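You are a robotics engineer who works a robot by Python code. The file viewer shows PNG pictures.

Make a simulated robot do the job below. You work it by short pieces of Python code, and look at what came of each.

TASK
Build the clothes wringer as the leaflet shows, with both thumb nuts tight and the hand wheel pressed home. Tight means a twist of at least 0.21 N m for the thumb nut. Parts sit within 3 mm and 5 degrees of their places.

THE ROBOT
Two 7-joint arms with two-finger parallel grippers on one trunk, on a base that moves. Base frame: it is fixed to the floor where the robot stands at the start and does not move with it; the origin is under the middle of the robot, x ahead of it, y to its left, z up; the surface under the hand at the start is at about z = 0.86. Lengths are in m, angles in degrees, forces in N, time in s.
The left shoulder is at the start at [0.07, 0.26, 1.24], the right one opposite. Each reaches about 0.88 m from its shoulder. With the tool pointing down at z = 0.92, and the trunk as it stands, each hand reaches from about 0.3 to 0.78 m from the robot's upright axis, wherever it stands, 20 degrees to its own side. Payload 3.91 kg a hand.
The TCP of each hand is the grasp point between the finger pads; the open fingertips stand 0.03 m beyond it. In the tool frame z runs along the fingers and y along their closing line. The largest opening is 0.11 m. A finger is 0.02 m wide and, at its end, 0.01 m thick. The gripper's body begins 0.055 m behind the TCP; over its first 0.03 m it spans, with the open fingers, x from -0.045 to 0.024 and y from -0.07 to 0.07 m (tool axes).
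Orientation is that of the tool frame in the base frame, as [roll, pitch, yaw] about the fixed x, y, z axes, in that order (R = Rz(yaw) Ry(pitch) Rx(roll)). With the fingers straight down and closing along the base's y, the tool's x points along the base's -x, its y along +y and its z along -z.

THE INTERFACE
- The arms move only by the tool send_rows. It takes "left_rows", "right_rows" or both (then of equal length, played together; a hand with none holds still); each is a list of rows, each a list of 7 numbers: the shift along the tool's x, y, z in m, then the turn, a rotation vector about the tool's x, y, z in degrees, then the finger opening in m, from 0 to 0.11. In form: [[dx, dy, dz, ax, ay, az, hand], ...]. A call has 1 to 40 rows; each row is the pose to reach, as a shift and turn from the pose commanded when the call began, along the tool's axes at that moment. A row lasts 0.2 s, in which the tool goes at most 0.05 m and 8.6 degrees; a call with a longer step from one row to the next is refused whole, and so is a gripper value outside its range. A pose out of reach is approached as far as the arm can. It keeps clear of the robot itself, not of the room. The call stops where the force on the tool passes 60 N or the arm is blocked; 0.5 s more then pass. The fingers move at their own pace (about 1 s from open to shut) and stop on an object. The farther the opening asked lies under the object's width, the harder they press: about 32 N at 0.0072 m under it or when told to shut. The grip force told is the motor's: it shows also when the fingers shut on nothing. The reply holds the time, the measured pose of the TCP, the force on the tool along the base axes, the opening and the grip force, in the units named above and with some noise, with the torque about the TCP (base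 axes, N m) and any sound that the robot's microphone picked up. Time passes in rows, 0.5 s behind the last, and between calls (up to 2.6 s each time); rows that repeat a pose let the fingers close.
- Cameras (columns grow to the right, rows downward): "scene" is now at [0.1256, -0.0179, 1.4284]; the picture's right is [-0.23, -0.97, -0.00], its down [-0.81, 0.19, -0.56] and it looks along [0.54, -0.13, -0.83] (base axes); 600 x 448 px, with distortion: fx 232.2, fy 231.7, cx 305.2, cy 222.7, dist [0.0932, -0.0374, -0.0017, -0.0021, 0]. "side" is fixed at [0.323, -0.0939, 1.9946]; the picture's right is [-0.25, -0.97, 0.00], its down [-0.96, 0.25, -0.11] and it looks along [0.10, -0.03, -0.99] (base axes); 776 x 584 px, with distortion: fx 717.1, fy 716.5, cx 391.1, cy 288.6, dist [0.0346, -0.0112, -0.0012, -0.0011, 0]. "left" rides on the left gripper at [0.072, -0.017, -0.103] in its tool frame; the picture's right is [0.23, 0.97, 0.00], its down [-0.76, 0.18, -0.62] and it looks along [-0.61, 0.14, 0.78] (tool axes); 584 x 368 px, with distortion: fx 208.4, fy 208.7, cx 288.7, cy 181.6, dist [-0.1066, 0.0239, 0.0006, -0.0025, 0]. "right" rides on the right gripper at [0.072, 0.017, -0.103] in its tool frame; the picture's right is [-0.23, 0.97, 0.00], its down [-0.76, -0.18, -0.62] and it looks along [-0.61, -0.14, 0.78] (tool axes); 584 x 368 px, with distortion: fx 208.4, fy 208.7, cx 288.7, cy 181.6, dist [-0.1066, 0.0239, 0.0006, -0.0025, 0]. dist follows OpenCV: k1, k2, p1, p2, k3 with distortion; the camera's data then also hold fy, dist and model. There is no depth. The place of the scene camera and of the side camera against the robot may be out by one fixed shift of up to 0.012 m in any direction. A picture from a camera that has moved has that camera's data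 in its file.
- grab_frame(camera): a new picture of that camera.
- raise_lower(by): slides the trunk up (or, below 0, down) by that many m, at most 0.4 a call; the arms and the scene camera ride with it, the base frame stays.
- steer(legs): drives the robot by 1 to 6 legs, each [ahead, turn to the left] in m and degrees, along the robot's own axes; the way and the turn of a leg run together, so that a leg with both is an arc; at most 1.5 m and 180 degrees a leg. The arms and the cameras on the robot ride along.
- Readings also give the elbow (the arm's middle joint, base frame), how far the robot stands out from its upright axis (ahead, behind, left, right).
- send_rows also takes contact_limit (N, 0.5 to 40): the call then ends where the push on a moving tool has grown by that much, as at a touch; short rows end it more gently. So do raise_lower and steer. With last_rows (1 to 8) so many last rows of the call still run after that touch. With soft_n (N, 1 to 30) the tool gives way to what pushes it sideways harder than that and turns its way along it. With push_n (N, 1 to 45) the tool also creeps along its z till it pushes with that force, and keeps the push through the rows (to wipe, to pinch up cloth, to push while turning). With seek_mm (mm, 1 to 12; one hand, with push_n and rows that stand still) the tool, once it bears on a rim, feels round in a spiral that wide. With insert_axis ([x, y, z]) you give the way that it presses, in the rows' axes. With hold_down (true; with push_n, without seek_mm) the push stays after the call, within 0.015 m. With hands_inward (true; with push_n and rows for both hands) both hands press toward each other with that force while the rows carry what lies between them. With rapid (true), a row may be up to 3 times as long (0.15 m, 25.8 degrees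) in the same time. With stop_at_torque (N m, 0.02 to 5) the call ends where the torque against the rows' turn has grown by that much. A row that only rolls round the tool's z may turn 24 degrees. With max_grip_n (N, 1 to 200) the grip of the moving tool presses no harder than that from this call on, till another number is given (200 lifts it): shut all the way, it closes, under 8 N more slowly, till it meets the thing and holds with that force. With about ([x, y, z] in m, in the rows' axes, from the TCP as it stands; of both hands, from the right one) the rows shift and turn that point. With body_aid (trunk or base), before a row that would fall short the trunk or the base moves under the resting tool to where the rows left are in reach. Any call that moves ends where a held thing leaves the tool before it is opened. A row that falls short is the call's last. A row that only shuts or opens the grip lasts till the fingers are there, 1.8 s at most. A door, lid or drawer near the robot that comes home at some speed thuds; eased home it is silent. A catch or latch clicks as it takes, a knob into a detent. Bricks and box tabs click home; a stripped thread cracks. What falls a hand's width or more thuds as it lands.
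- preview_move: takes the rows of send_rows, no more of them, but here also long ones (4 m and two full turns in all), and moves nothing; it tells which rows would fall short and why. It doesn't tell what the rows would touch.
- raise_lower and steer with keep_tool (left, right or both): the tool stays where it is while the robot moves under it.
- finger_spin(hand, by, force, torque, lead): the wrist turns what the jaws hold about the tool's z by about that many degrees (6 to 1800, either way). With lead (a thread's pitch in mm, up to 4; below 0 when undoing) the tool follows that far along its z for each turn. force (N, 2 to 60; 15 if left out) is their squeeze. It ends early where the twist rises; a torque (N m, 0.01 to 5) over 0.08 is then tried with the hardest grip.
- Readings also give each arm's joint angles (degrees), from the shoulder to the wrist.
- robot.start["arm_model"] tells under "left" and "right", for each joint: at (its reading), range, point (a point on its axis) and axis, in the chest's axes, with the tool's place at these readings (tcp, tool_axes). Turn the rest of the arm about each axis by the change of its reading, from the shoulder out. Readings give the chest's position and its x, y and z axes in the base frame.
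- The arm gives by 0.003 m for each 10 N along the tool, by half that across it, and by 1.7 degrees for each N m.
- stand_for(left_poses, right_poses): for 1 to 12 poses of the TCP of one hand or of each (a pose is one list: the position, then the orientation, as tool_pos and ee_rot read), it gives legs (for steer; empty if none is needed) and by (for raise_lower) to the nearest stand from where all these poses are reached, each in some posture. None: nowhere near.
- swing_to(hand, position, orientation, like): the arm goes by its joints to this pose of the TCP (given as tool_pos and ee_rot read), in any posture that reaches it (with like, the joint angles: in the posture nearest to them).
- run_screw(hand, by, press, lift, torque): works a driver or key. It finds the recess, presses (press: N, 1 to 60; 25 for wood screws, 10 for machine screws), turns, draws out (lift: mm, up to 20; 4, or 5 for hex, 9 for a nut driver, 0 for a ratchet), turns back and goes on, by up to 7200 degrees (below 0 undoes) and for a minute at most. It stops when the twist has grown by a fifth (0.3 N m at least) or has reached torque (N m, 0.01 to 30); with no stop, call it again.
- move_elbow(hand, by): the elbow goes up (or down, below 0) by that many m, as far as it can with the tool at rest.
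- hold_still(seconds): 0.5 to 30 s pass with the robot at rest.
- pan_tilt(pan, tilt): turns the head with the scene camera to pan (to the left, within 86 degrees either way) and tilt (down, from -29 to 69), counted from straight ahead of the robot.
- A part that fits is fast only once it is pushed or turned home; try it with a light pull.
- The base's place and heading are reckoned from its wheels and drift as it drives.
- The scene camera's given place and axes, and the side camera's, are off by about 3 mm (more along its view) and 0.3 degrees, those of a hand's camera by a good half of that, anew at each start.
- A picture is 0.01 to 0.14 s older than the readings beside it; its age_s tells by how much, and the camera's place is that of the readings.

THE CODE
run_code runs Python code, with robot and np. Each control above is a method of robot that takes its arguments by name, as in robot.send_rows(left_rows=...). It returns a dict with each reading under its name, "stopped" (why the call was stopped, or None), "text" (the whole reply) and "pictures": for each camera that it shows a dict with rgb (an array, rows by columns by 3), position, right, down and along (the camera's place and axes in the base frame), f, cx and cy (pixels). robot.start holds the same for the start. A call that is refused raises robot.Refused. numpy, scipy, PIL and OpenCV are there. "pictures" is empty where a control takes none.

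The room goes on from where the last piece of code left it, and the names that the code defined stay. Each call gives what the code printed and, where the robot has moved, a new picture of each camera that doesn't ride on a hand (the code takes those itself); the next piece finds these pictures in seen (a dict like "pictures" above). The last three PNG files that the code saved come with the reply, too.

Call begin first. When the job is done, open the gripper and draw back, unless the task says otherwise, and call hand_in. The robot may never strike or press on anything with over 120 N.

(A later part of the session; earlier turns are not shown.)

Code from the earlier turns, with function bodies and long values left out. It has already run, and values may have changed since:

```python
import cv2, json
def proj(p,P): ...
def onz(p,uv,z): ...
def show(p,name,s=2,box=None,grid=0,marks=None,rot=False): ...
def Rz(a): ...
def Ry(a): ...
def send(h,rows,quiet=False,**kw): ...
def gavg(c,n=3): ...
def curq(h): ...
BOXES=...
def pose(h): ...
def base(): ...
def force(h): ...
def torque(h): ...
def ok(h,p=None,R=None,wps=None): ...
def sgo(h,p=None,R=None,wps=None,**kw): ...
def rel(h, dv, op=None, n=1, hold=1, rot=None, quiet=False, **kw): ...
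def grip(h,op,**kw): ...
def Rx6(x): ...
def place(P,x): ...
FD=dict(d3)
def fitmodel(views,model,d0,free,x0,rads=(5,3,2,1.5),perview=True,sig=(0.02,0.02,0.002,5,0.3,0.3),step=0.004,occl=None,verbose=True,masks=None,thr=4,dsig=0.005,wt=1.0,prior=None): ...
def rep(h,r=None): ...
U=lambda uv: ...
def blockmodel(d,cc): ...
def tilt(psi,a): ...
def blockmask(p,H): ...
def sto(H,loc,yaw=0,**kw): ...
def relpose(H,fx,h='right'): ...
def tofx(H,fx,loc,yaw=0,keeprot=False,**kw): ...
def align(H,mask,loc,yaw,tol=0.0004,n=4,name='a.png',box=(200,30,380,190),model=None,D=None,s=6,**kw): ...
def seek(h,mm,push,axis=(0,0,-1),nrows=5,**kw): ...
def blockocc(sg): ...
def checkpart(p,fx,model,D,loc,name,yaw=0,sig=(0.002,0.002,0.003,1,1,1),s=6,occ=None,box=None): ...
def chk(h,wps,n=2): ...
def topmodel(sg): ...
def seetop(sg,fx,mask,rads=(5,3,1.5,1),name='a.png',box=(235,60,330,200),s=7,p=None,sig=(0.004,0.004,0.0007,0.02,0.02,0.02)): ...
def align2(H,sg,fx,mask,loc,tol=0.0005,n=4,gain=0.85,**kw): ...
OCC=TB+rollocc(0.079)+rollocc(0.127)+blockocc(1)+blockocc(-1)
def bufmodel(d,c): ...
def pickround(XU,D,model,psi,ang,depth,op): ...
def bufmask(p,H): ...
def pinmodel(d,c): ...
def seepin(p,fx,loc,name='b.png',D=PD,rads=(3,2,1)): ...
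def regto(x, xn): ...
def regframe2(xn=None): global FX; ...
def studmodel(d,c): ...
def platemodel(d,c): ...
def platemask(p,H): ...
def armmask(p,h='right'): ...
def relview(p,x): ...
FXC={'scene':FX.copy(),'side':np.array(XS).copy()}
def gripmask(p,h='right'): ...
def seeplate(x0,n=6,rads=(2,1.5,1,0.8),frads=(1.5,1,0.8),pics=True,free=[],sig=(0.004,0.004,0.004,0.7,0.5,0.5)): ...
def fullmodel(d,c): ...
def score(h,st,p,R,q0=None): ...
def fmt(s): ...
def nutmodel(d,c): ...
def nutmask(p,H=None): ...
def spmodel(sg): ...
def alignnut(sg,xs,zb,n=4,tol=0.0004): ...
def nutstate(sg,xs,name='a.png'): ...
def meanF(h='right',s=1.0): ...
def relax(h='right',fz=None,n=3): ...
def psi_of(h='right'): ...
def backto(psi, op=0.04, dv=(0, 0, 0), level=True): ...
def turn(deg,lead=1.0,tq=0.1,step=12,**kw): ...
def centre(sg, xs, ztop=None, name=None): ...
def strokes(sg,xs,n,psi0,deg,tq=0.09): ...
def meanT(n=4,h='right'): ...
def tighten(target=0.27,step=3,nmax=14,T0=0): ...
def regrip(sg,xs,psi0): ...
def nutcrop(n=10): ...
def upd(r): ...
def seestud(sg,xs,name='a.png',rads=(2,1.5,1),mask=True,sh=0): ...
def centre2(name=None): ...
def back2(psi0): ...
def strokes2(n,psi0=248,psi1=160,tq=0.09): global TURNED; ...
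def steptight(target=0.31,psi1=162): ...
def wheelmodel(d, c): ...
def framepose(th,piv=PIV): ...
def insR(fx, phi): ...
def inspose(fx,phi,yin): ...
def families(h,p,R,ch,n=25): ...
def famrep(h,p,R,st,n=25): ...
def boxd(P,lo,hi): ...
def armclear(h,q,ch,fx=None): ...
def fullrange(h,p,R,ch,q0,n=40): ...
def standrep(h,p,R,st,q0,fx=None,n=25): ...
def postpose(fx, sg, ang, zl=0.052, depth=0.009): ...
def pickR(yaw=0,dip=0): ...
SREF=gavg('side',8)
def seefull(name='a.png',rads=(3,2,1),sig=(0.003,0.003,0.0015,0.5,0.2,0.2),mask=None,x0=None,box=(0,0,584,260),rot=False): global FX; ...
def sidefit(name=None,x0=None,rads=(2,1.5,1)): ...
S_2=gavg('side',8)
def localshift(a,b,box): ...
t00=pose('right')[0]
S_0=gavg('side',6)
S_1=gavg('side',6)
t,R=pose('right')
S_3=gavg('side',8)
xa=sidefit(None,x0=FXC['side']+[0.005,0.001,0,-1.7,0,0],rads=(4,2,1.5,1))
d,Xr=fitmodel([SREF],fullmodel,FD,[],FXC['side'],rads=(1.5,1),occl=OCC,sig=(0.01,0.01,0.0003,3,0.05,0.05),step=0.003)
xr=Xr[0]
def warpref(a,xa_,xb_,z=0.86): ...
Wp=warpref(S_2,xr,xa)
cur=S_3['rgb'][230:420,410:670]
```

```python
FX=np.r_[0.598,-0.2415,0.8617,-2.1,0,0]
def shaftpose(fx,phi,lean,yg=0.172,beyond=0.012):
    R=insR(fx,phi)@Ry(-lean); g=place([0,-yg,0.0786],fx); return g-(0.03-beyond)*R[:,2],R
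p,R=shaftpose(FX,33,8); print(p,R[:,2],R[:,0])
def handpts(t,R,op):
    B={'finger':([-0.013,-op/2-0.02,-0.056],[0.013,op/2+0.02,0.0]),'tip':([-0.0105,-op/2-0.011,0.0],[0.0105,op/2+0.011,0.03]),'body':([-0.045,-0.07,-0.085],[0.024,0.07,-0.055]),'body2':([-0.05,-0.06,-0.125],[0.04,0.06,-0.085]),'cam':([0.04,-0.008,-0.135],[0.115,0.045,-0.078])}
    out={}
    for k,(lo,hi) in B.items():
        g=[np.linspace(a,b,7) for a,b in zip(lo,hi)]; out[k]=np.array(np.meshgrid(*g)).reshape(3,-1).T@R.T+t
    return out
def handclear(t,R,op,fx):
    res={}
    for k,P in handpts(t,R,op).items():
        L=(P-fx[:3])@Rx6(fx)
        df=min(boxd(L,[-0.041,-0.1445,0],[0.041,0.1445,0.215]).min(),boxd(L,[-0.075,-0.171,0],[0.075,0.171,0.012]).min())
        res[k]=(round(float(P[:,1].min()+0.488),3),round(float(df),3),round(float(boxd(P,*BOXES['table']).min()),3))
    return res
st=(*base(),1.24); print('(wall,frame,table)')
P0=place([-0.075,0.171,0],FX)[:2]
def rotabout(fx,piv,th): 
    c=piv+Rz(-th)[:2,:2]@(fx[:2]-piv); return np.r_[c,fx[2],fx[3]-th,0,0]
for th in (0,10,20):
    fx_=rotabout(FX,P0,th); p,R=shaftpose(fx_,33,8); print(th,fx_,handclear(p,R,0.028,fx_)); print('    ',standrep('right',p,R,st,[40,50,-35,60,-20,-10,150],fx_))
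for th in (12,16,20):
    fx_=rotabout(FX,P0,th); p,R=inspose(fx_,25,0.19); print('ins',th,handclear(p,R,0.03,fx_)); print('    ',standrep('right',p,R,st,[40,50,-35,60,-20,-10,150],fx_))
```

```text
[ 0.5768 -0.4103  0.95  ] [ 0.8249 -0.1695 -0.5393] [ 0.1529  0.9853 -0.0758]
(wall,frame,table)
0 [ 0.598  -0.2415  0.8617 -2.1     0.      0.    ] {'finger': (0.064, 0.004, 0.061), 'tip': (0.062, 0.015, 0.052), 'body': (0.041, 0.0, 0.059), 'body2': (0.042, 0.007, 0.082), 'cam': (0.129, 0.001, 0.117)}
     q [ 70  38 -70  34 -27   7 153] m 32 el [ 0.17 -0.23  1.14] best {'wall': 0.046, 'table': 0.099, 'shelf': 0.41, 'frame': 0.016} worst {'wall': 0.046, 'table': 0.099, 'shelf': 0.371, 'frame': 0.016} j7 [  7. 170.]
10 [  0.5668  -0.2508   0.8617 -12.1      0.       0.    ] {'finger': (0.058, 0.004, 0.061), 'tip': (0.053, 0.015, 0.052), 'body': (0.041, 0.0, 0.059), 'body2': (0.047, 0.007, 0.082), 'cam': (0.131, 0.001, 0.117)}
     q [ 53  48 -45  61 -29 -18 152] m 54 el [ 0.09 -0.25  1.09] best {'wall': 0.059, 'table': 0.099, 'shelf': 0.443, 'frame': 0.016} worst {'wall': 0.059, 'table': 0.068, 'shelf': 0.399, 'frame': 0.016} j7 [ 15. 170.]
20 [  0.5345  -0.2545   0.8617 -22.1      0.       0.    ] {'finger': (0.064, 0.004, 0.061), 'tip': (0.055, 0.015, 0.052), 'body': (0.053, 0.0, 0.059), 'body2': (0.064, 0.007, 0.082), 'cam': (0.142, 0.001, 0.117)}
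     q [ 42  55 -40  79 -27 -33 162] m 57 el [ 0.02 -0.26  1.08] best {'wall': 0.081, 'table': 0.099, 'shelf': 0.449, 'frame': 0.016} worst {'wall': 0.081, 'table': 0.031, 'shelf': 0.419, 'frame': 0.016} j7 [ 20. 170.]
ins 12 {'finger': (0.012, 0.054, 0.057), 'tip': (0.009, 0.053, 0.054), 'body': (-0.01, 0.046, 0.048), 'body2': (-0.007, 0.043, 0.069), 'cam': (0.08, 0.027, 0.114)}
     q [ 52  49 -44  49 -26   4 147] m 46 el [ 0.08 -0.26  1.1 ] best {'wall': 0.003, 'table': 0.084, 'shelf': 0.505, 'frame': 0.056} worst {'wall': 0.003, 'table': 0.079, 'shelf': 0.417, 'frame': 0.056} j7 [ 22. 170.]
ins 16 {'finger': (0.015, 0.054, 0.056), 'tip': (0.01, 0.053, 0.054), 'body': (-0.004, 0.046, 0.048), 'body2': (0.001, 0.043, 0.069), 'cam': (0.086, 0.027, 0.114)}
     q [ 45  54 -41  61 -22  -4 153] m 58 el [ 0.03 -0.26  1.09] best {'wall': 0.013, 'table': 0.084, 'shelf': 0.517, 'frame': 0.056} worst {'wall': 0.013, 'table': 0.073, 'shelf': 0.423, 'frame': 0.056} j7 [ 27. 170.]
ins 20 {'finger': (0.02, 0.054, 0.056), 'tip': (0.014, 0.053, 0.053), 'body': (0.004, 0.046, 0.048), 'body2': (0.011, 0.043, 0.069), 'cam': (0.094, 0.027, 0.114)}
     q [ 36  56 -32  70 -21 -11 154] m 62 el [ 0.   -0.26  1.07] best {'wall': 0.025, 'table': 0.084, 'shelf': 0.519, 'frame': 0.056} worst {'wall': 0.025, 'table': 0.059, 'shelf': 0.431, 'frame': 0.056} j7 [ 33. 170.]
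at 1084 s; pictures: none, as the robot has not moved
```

```python
for phi,lean,yg in [(30,3,0.174),(28,4,0.174),(33,2,0.175),(25,5,0.173)]:
    p,R=shaftpose(FX,phi,lean,yg,0.010); print(phi,lean,handclear(p,R,0.026,FX))
def inspose(fx,phi,yin,beyond=0.009):
    R=insR(fx,phi); g=place([0,-(yin+0.0295),0.0786],fx); return g-(0.03-beyond)*R[:,2],R
for px in (-0.075,-0.04,-0.02):
    P0=place([px,0.171,0],FX)[:2]
    for th in (18,22,26):
        fx_=rotabout(FX,P0,th); p,R=inspose(fx_,20,0.182); hc=handclear(p,R,0.03,fx_)
        print(px,th,'FL corner',place([-0.075,0.171,0],fx_)[:2],'wall',{k:v[0] for k,v in hc.items()},'table',hc['body'][2])
```

```text
30 3 {'finger': (0.061, 0.013, 0.061), 'tip': (0.061, 0.018, 0.054), 'body': (0.033, 0.001, 0.056), 'body2': (0.031, 0.018, 0.08), 'cam': (0.12, 0.016, 0.119)}
28 4 {'finger': (0.061, 0.012, 0.06), 'tip': (0.061, 0.018, 0.054), 'body': (0.034, 0.0, 0.053), 'body2': (0.033, 0.021, 0.075), 'cam': (0.122, 0.017, 0.115)}
33 2 {'finger': (0.059, 0.015, 0.063), 'tip': (0.06, 0.019, 0.055), 'body': (0.03, 0.003, 0.062), 'body2': (0.027, 0.013, 0.086), 'cam': (0.117, 0.013, 0.125)}
25 5 {'finger': (0.063, 0.011, 0.058), 'tip': (0.062, 0.016, 0.054), 'body': (0.037, 0.0, 0.048), 'body2': (0.036, 0.025, 0.069), 'cam': (0.124, 0.019, 0.11)}
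-0.075 18 FL corner [ 0.5293 -0.0679] wall {'finger': 0.026, 'tip': 0.019, 'body': 0.009, 'body2': 0.015, 'cam': 0.099} table 0.041
-0.075 22 FL corner [ 0.5293 -0.0679] wall {'finger': 0.032, 'tip': 0.024, 'body': 0.019, 'body2': 0.027, 'cam': 0.109} table 0.041
-0.075 26 FL corner [ 0.5293 -0.0679] wall {'finger': 0.04, 'tip': 0.03, 'body': 0.03, 'body2': 0.041, 'cam': 0.119} table 0.041
-0.04 18 FL corner [ 0.5314 -0.0571] wall {'finger': 0.036, 'tip': 0.03, 'body': 0.02, 'body2': 0.026, 'cam': 0.11} table 0.041
-0.04 22 FL corner [ 0.5323 -0.0549] wall {'finger': 0.045, 'tip': 0.037, 'body': 0.032, 'body2': 0.04, 'cam': 0.122} table 0.041
-0.04 26 FL corner [ 0.5334 -0.0527] wall {'finger': 0.055, 'tip': 0.045, 'body': 0.045, 'body2': 0.056, 'cam': 0.134} table 0.041
-0.02 18 FL corner [ 0.5326 -0.051 ] wall {'finger': 0.043, 'tip': 0.036, 'body': 0.026, 'body2': 0.032, 'cam': 0.116} table 0.041
-0.02 22 FL corner [ 0.5341 -0.0474] wall {'finger': 0.052, 'tip': 0.044, 'body': 0.039, 'body2': 0.047, 'cam': 0.129} table 0.041
-0.02 26 FL corner [ 0.5358 -0.044 ] wall {'finger': 0.063, 'tip': 0.054, 'body': 0.054, 'body2': 0.064, 'cam': 0.143} table 0.041
at 1084 s; pictures: none, as the robot has not moved
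```

```python
r=sgo('right',[0.40,-0.24,1.05],tilt(180,58),op=0.03)
r=upd(robot.move_elbow(hand='right',by=-0.15)); rep('right')
for k in range(3):
    r=send('right',[[0,0,0,0,0,15.0*i,0.03] for i in range(1,7)]+[[0,0,0,0,0,90.0,0.03]]); print('   ',armclear('right',curq('right'),None,FX))
    if r['stopped']: break
```

```text
[r] p=[ 0.3996 -0.2384  1.0476] z=[ 0.848  0.    -0.53 ] x=[ 0.53  -0.001  0.848] F=[-0.1 -0.1 -0.5] T=[-0.    0.01 -0.06] op=0.0298 gf=0.0 el=[-0.05 -0.3   1.25] q=[  98   76 -112  115  -18  -16  -85]   
[r] p=[ 0.3997 -0.2384  1.0476] z=[ 0.848  0.002 -0.53 ] x=[ 0.53  -0.001  0.848] F=[0.  0.3 0. ] T=[-0.    0.01 -0.02] op=0.0298 gf=0.1 el=[-0.04 -0.27  1.1 ] q=[ 30  62 -15 113 -54 -22 -95]   
[r] p=[ 0.4005 -0.2382  1.0468] z=[ 0.849 -0.005 -0.528] x=[-0.004 -1.     0.003] F=[ 0.2 -0.7 -0.5] T=[-0.02  0.01 -0.01] op=0.0298 gf=0.0 el=[-0.02 -0.26  1.07] q=[ 28  56  -7 112 -62 -24  -8]   
    {'wall': 0.15651675658822212, 'table': 0.19607390115072237, 'shelf': 0.3885968431639273, 'frame': 0.2014314565937972}
[r] p=[ 0.401  -0.2375  1.0473] z=[ 0.848 -0.002 -0.53 ] x=[-0.53   0.    -0.848] F=[-0.3 -0.8  0.4] T=[ 0.04  0.   -0.02] op=0.0298 gf=0.0 el=[-0.02 -0.25  1.05] q=[ 28  52  -1 112 -68 -25  81]   
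    {'wall': 0.15590378225075685, 'table': 0.1958265580861906, 'shelf': 0.38817104491695603, 'frame': 0.20070493321254923}
[r] p=[ 0.4008 -0.2374  1.048 ] z=[ 0.85   0.002 -0.527] x=[-0.002  1.     0.002] F=[ 0.5 -0.6  0.5] T=[-0.01 -0.    0.03] op=0.0298 gf=0.1 el=[-0.   -0.24  1.04] q=[ 27  48   3 111 -72 -26 170]   
    {'wall': 0.15430554719175738, 'table': 0.1960583975169909, 'shelf': 0.38797816107557254, 'frame': 0.20094266549273587}
at 1093 s; pictures: scene, side
```

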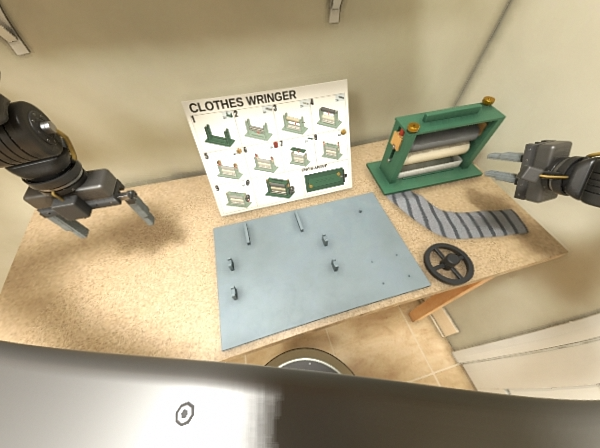

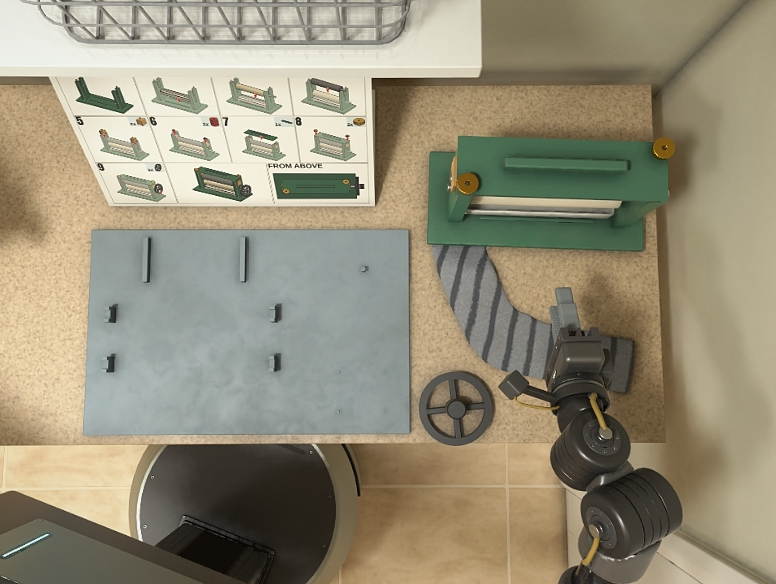

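```python
p,R=shaftpose(FX,32,1,0.174,0.010)
r=sgo('right',wps=[(np.array([0.47,-0.35,1.02]),R)],hold=1); print(armclear('right',curq('right'),None,FX))
r=sgo('right',p-0.06*R[:,2]+[0,0.008,0],R,hold=3,contact_limit=6); print(armclear('right',curq('right'),None,FX))
v,fx=seefull(rads=(7,5,3,2,1),sig=(0.006,0.006,0.0015,0.7,0.2,0.2),box=(0,0,584,300))
```

```text
[r] p=[ 0.4708 -0.3493  1.0184] z=[ 0.845 -0.054 -0.531] x=[ 0.054  0.998 -0.016] F=[ 0.3  0.1 -0.4] T=[-0.01  0.02 -0.01] op=0.0298 gf=0.1 el=[ 0.06 -0.24  1.05] q=[ 40  44  -4  77 -62 -23 143]   
{'wall': 0.0666400650453538, 'table': 0.16754322349662581, 'shelf': 0.41729227063553015, 'frame': 0.12500756564851384}
[r] p=[ 0.5215 -0.4021  0.9836] z=[ 0.846 -0.048 -0.531] x=[ 0.052  0.999 -0.007] F=[-0.4  0.1 -0.3] T=[-0.01  0.02 -0.02] op=0.0298 gf=0.1 el=[ 0.12 -0.24  1.09] q=[ 54  39 -13  45 -55 -14 122] {'wall': 0.026}  
{'wall': 0.025651335636442174, 'table': 0.13161969576960802, 'shelf': 0.4470853116464048, 'frame': 0.0747320872250633}
{} n [303] mad 0.23 [[ 0.5971 -0.2397  0.8604 -2.1842 -0.3004  0.1109]]
at 1099 s; pictures: scene, side, a.png
```

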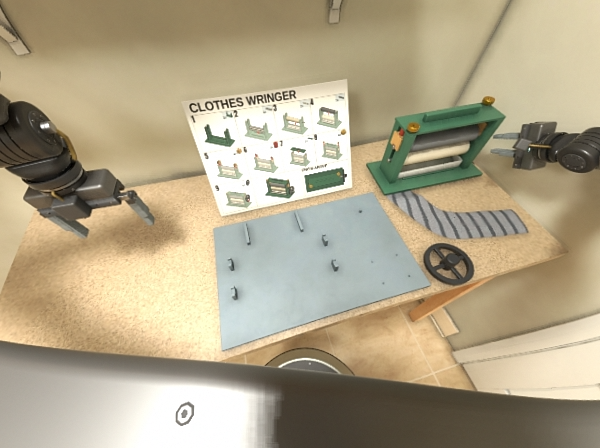

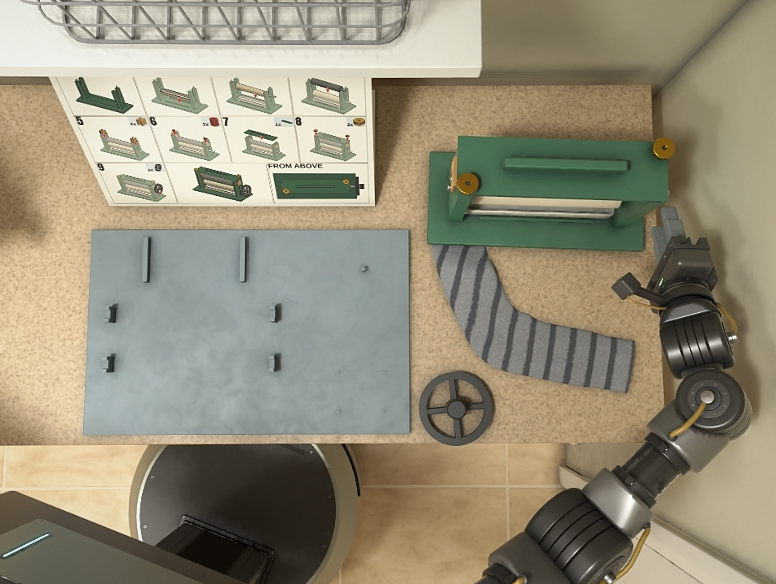

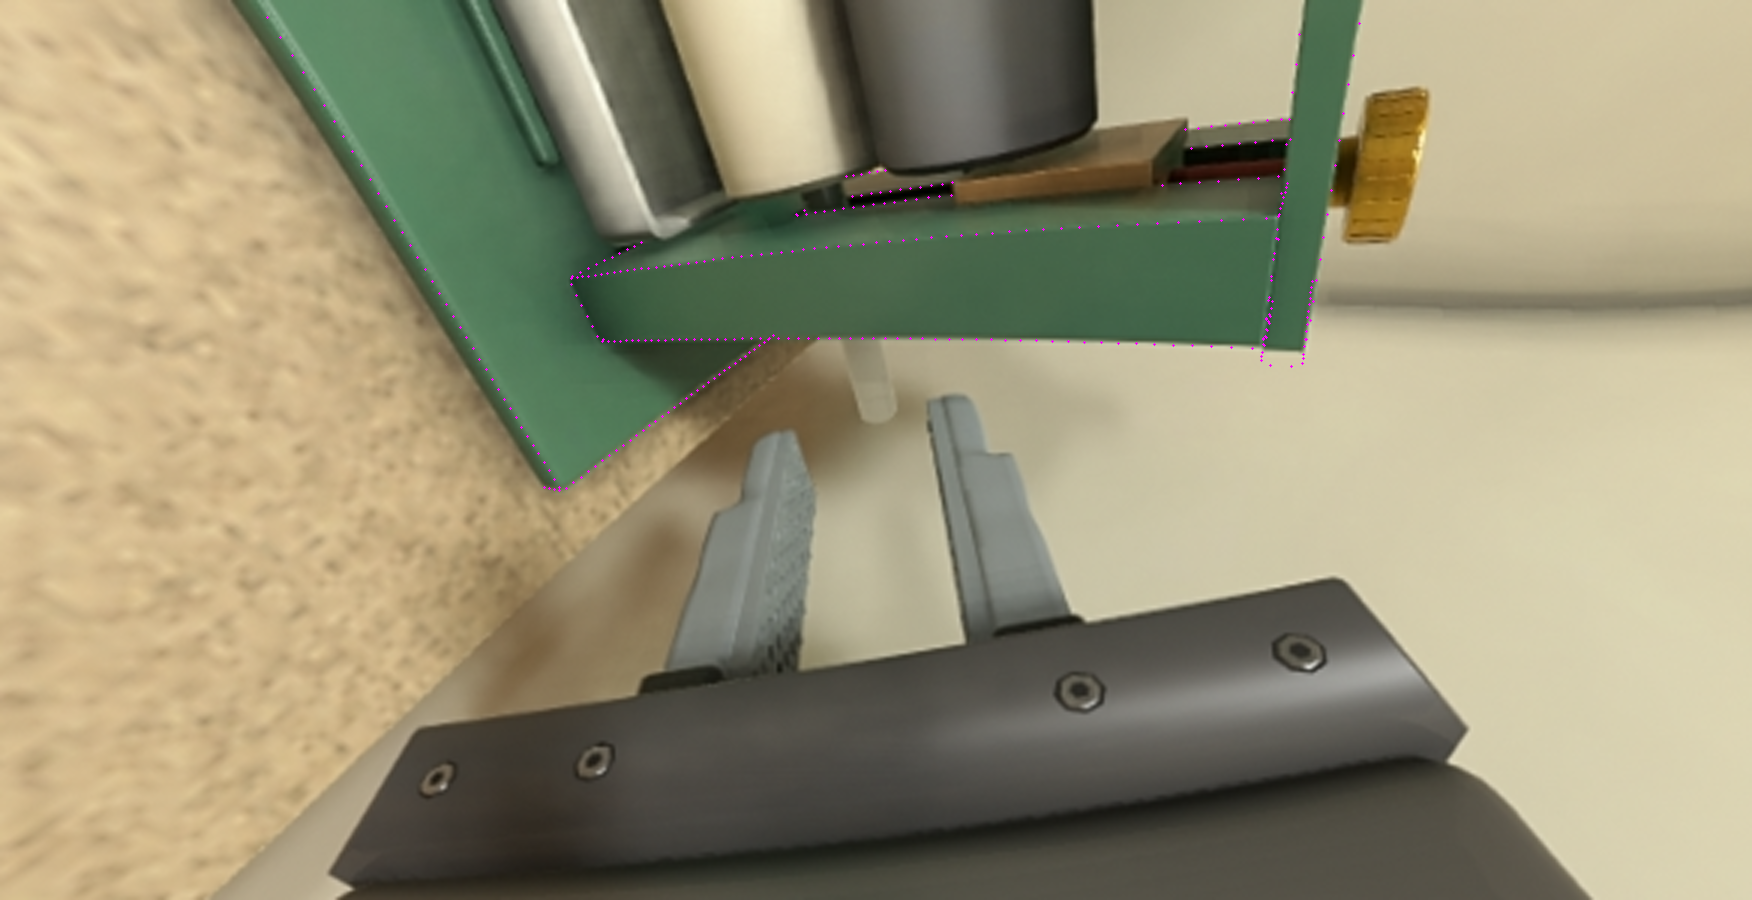

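```python
p,R=shaftpose(FX,32,1.5,0.173,0.014); print(handclear(p,R,0.03,FX))
print(ok('right',wps=[(p,R)]))
r=sgo('right',p,R,hold=3,contact_limit=5,step=0.015); print(armclear('right',curq('right'),None,FX))
v,fx=seefull(box=(0,0,584,300)); t,R=v['tcp']; print('shaft in tool',R.T@(place([0,-0.173,0.0786],fx)-t))
```

```text
{'finger': (0.063, 0.014, 0.058), 'tip': (0.064, 0.018, 0.049), 'body': (0.033, 0.002, 0.057), 'body2': (0.03, 0.012, 0.081), 'cam': (0.12, 0.012, 0.12)}
True
[r] p=[ 0.5787 -0.4137  0.9499] z=[ 0.846 -0.056 -0.53 ] x=[ 0.059  0.998 -0.01 ] F=[0.3 0.4 0.1] T=[ 0.    0.   -0.02] op=0.0298 gf=0.0 el=[ 0.22 -0.19  1.15] q=[ 74  30 -88  12 -22  32 161] {'wall': 0.03}  
{'wall': 0.030220842381895978, 'table': 0.09563822976634688, 'shelf': 0.38389151066607, 'frame': 0.02115027485401244}
{} n [176] mad 0.25 [[ 0.597  -0.2406  0.8616 -2.2517 -0.2689  0.1927]]
shaft in tool [ 0.0013 -0.0012  0.0147]
at 1102 s; pictures: scene, side, a.png
```

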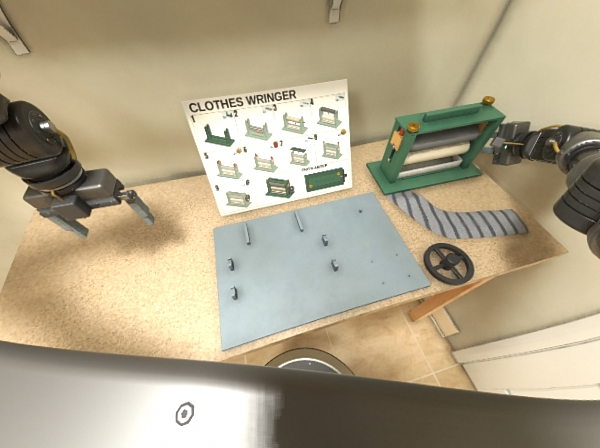

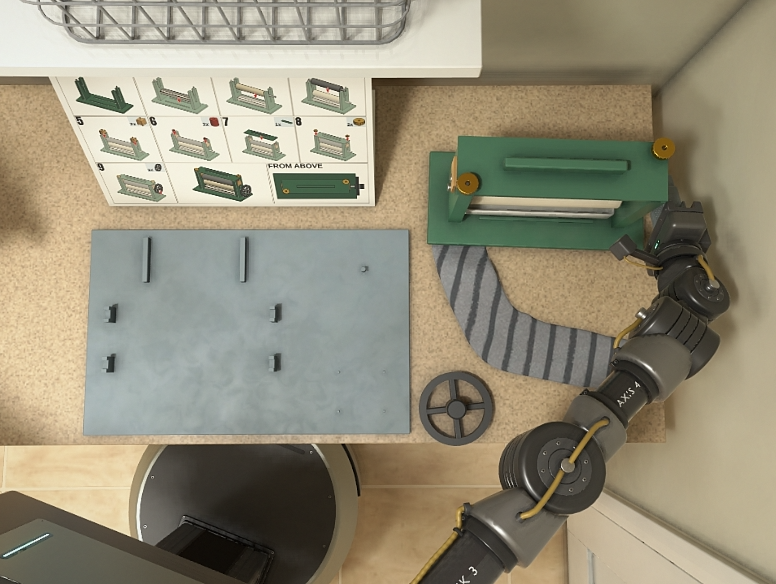

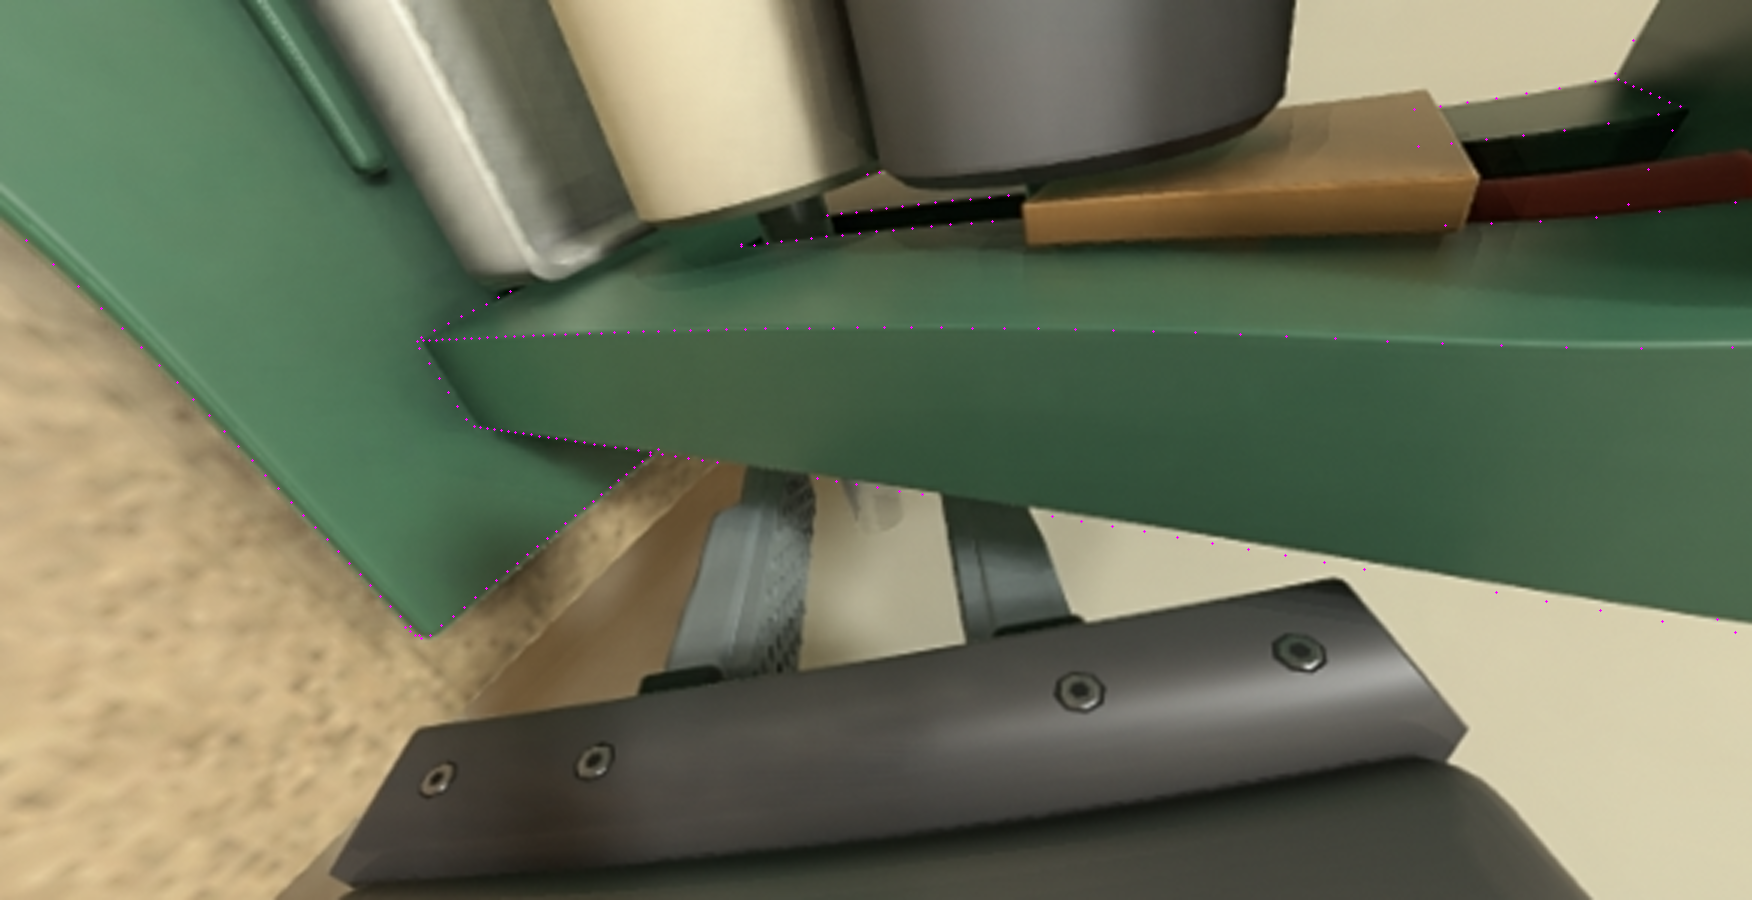

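```python
grip('right',0.0); print(meanF())
P0=place([-0.04,0.171,0],FX)[:2]; t00=pose('right')[0]; S_0=gavg('side',4); FX0=FX.copy()
CMD={'p':t00.copy()}
def arcstep(dth,piv,n=1,hold=2,dz=0,**kw):
    c=CMD['p']; new=np.r_[piv+Rz(-dth)[:2,:2]@(c[:2]-piv),c[2]+dz]
    r=rel('right',new-c,rot=[0,0,-dth],n=n,hold=hold,quiet=True,**kw); CMD['p']=new; return r
for i in range(14):
    r=arcstep(0.33,P0); F=force('right'); t=pose('right')[0]
    print(i,'F',np.round(F,1),'|F| %.1f'%np.linalg.norm(F),'T',np.round(torque('right'),2),'moved',np.round((t-t00)*1000,1),'op',r['right_opening'])
    if r['stopped'] or np.linalg.norm(F)>45 or np.linalg.norm(t-t00)>0.005: break
v,fx=seefull(box=(0,0,584,300),x0=rotabout(FX0,P0,max(0,(t00[0]-t[0])/0.342*57.3)),rads=(5,3,2,1)); t,R=v['tcp']; print('shaft in tool',R.T@(place([0,-0.173,0.0786],fx)-t))
print(sidefit(None,x0=xa,rads=(4,2,1))-xa)
```

```text
[r] p=[ 0.5789 -0.4138  0.95  ] z=[ 0.846 -0.056 -0.53 ] x=[ 0.059  0.998 -0.01 ] F=[ 0.5 -1.8  1.4] T=[-0.01 -0.02 -0.01] op=0.0115 gf=32.2 el=[ 0.22 -0.19  1.15] q=[ 74  30 -88  12 -22  32 161] {'wall': 0.03}  
[ 0.9439 -1.0459  1.66  ]
0 F [ 4.6 -0.8  2.5] |F| 5.3 T [-0.07 -0.05  0.08] moved [-0.3  0.1  0. ] op 0.0115
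1 F [ 7.8 -1.9  1. ] |F| 8.1 T [-0.06 -0.02 -0.04] moved [-2.6  0.2 -2.7] op 0.0115
2 F [ 9.7 -6.   1.2] |F| 11.5 T [ 0.03 -0.07  0.21] moved [-2.8  0.3 -2.8] op 0.0115
3 F [13.9 -5.6  0.5] |F| 14.9 T [-0.1  -0.08  0.16] moved [-2.8  0.3 -2.8] op 0.0115
4 F [17.8 -8.2  1.9] |F| 19.7 T [-0.1  -0.13  0.25] moved [-2.9  0.5 -2.8] op 0.0115
5 F [21.1 -7.9  1. ] |F| 22.6 T [-0.14 -0.19  0.15] moved [-2.9  0.6 -2.8] op 0.0115
6 F [22.5 -9.4  0.1] |F| 24.4 T [-0.26 -0.09  0.29] moved [-2.3  0.2 -1.6] op 0.0116
7 F [28.2 -9.6  0.4] |F| 29.8 T [-0.22 -0.12  0.17] moved [-2.5  0.3 -1.7] op 0.0115
8 F [30.6 -8.6  0.4] |F| 31.8 T [-0.34 -0.19  0.18] moved [-2.6  0.5 -1.7] op 0.0116
9 F [35.5 -9.5  0.5] |F| 36.8 T [-0.37 -0.17  0.27] moved [-2.8  0.6 -1.7] op 0.0116
10 F [ 36.7 -10.    0.8] |F| 38.0 T [-0.36 -0.21  0.18] moved [-2.8  0.6 -1.7] op 0.0116
11 F [ 40.7 -10.5  -0.7] |F| 42.0 T [-0.38 -0.24  0.11] moved [-4.4  1.2 -2.5] op 0.0116
{} n [168] mad 0.17 [[ 0.5953 -0.2401  0.8612 -2.2678 -0.0395 -0.0147]]
shaft in tool [0.0014 0.0006 0.0157]
[-0.0021  0.0002  0.0001  0.0198  0.0237  0.0347]
at 1113 s; pictures: scene, side, a.png
```

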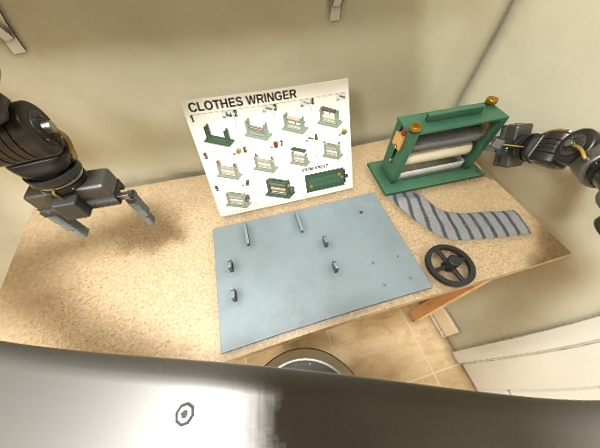

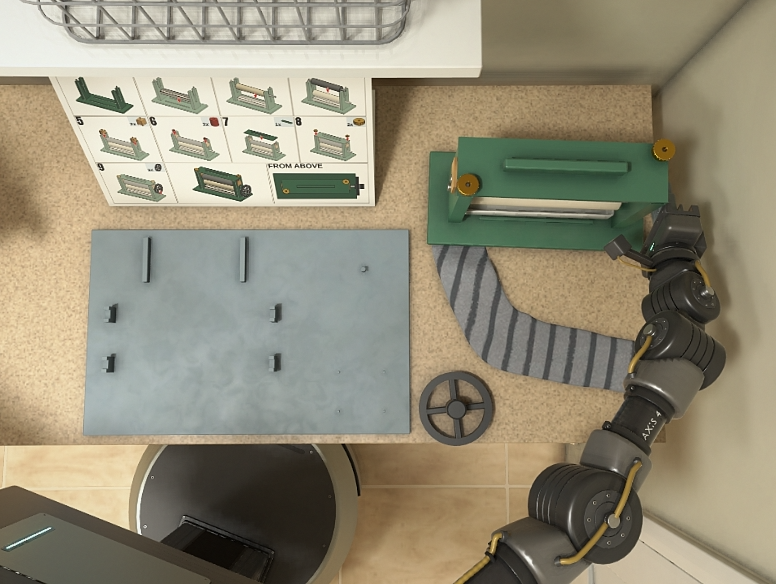

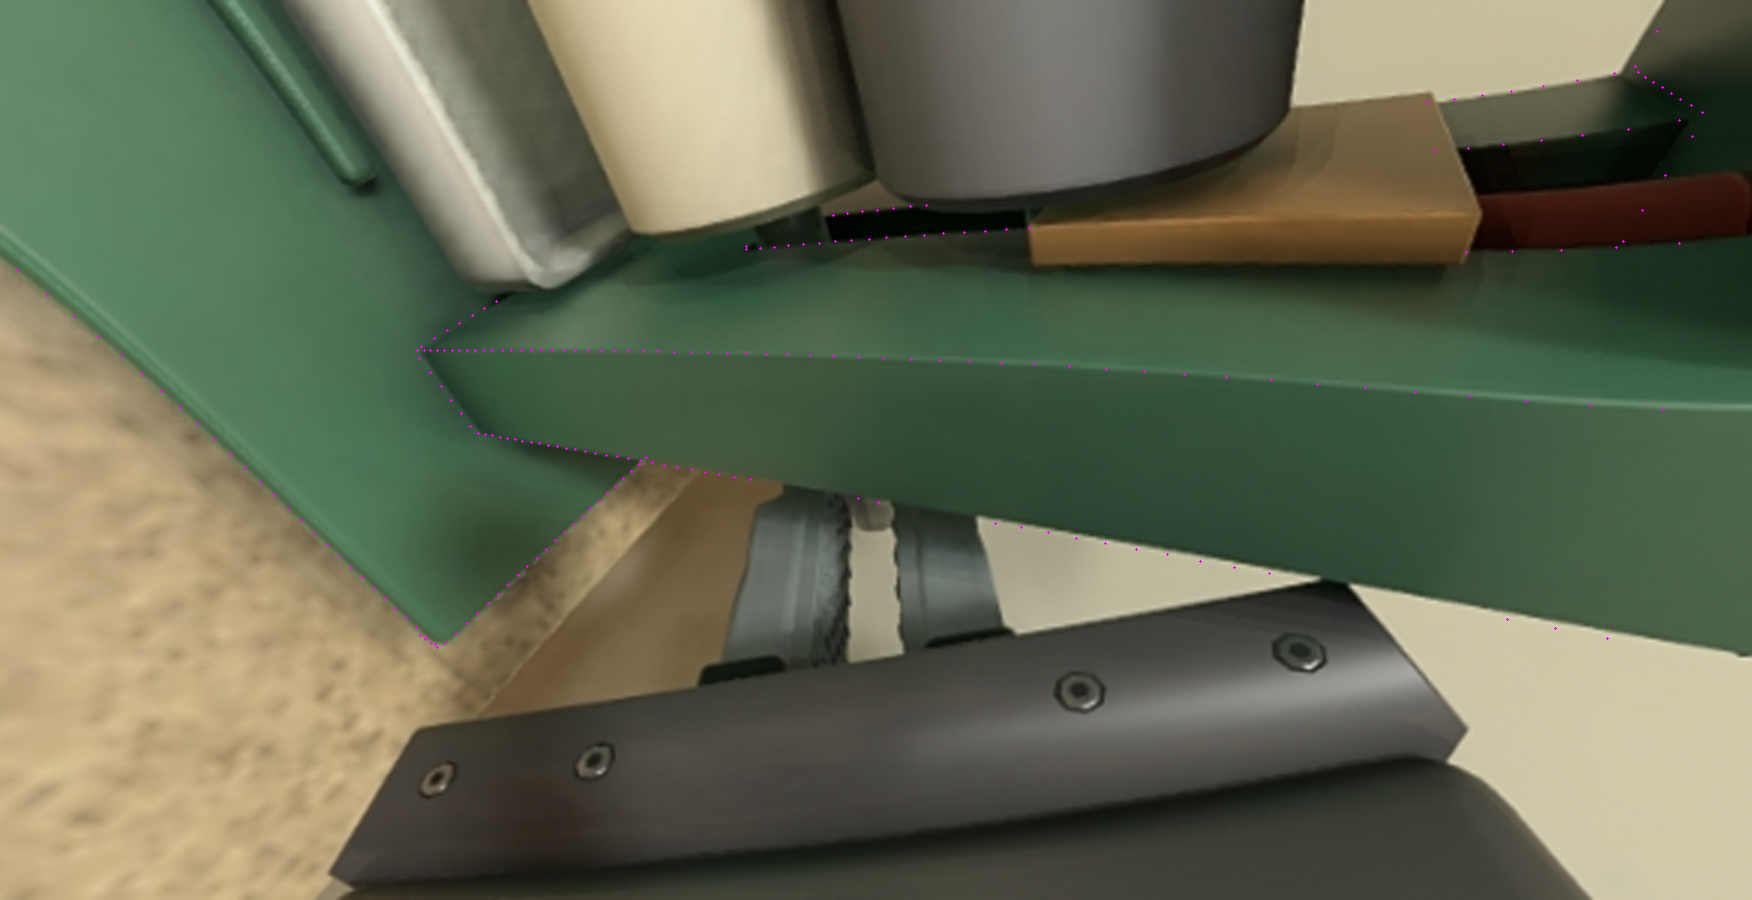

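```python
print(pose('right'), force('right'))
print(FX, FX0, CMD)
```

```text
(array([ 0.5746, -0.4126,  0.9475]), array([[ 0.1133,  0.5139,  0.8503],
       [ 0.9933, -0.0391, -0.1088],
       [-0.0227,  0.8569, -0.5149]])) [ 40.6556 -10.4961  -0.7   ]
[ 0.5953 -0.2401  0.8612 -2.2678  0.      0.    ] [ 0.597  -0.2406  0.8616 -2.2517  0.      0.    ] {'p': array([ 0.555, -0.414,  0.95 ])}
at 1113 s; pictures: none, as the robot has not moved
```

```python
from PIL import Image
ps=gavg('side',3); pc=gavg('scene',3); pr=gavg('right',3)
Image.fromarray(ps['rgb'].astype(np.uint8)).crop((350,80,776,420)).resize((1278,1020),Image.LANCZOS).save('a.png')
Image.fromarray(pc['rgb'].astype(np.uint8)).resize((1200,896),Image.LANCZOS).save('b.png')
Image.fromarray(pr['rgb'].astype(np.uint8)).resize((1168,736),Image.LANCZOS).save('c.png')
print(meanF('right'), meanT('right'), pose('right')[0])
```

```text
Traceback (most recent call last):
  File "code183", line 6, in <module>
    print(meanF('right'), meanT('right'), pose('right')[0])
                          ~~~~~^^^^^^^^^
  File "code138", line 3, in meanT
    for i in range(n): upd(robot.hold_still(seconds=0.5)); T.append(torque(h))
             ~~~~~^^^
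TypeError: 'str' object cannot be interpreted as an integer
at 1114 s; pictures: scene, side, a.png, b.png, c.png
```

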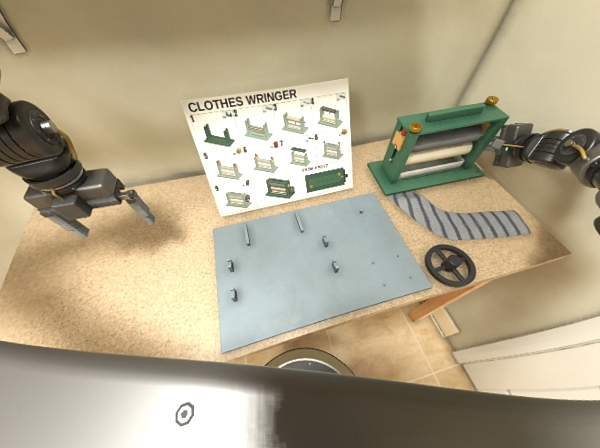

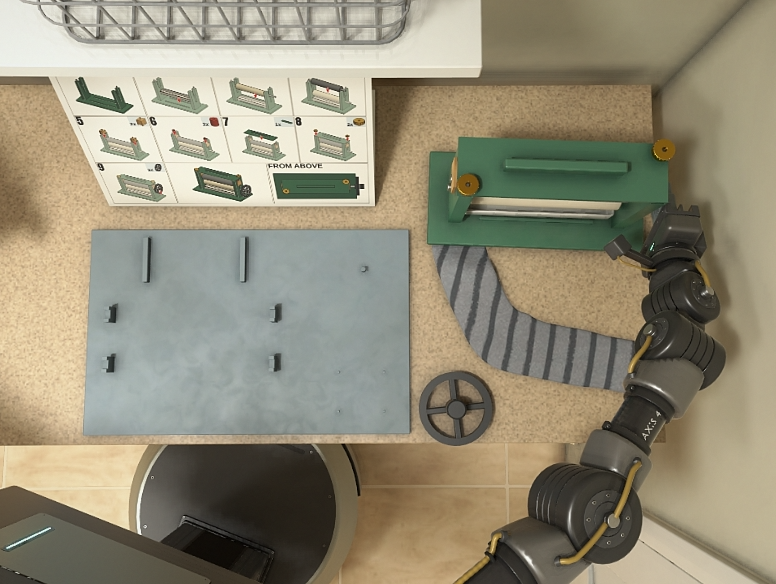

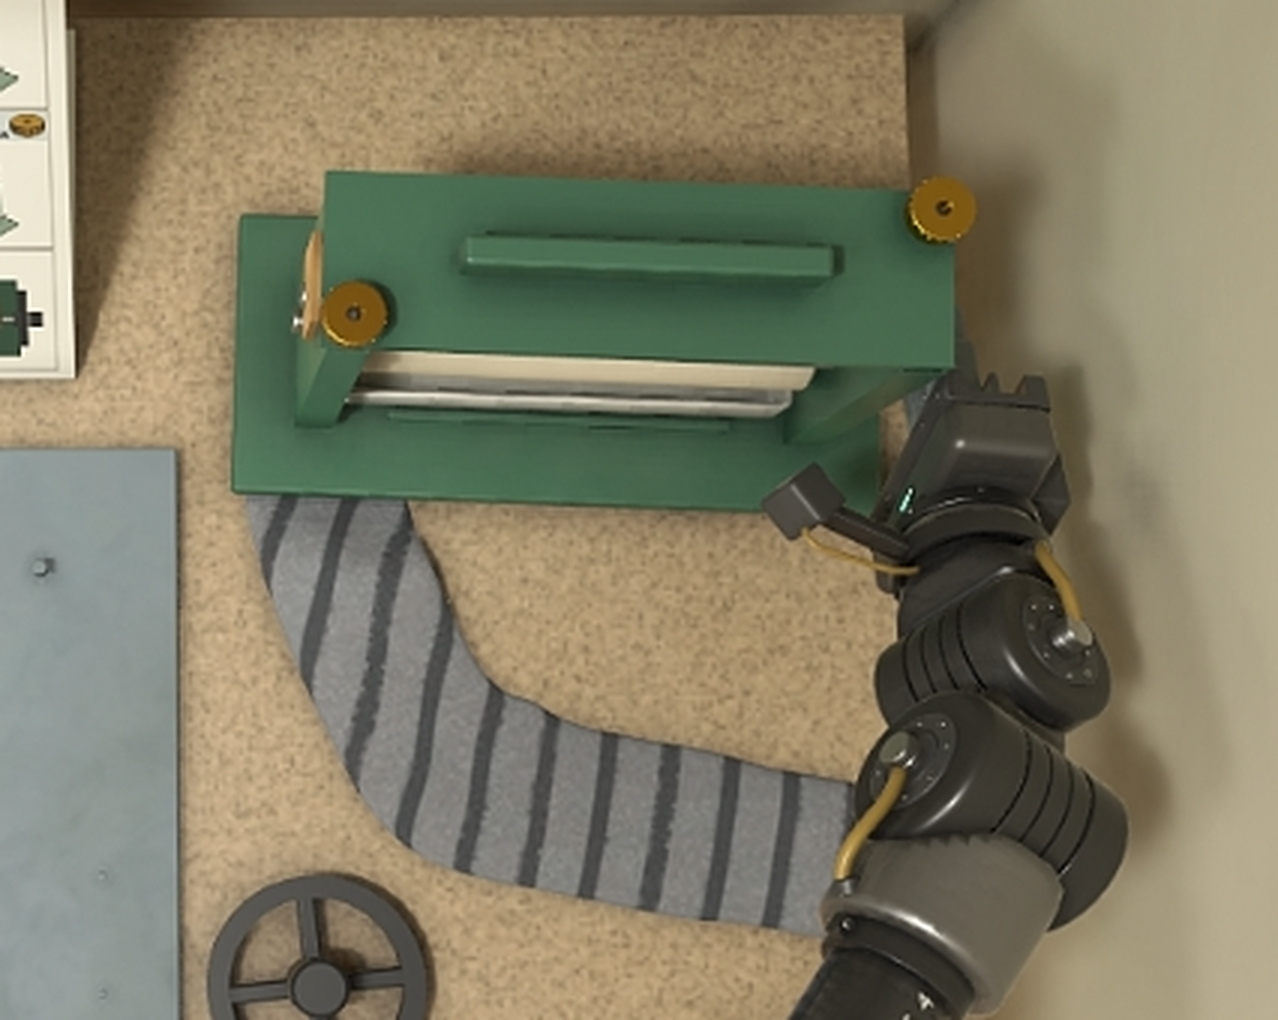

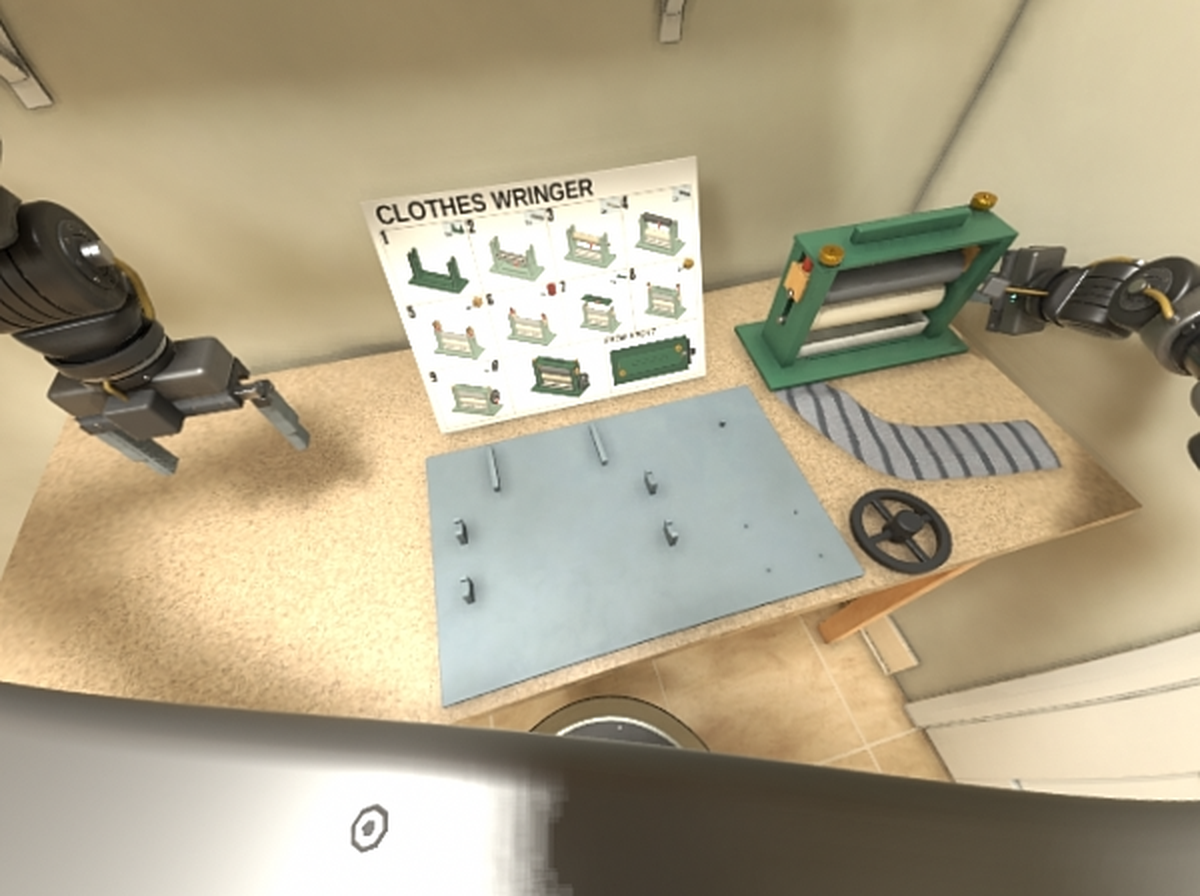

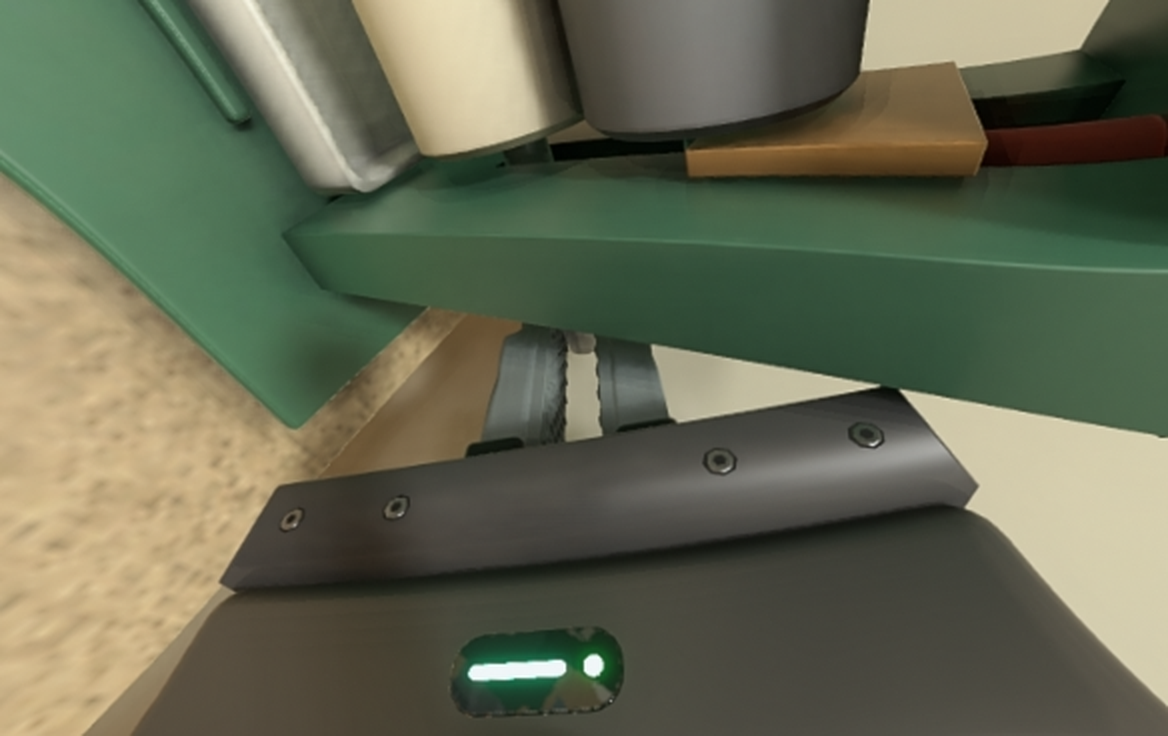

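```python
SL=ps; print(t00)
for i in range(6):
    F=meanF('right'); print(i,np.round(F,1),np.round(pose('right')[0],4),np.round(CMD['p'],4))
    if F[0]<6: break
    d=-min(1.0,F[0]/12.0)
    arcstep(d,P0)
```

```text
[ 0.5789 -0.4138  0.95  ]
0 [ 41.2 -11.    0.1] [ 0.5744 -0.4125  0.9475] [ 0.555 -0.414  0.95 ]
1 [28.5 -6.2  0.5] [ 0.5745 -0.4127  0.9475] [ 0.561  -0.4141  0.95  ]
2 [15.4 -1.5  0.5] [ 0.5746 -0.4129  0.9478] [ 0.5671 -0.4141  0.95  ]
3 [3.8 2.4 1.1] [ 0.5755 -0.4133  0.9486] [ 0.5731 -0.414   0.95  ]
at 1120 s; pictures: scene, side
```

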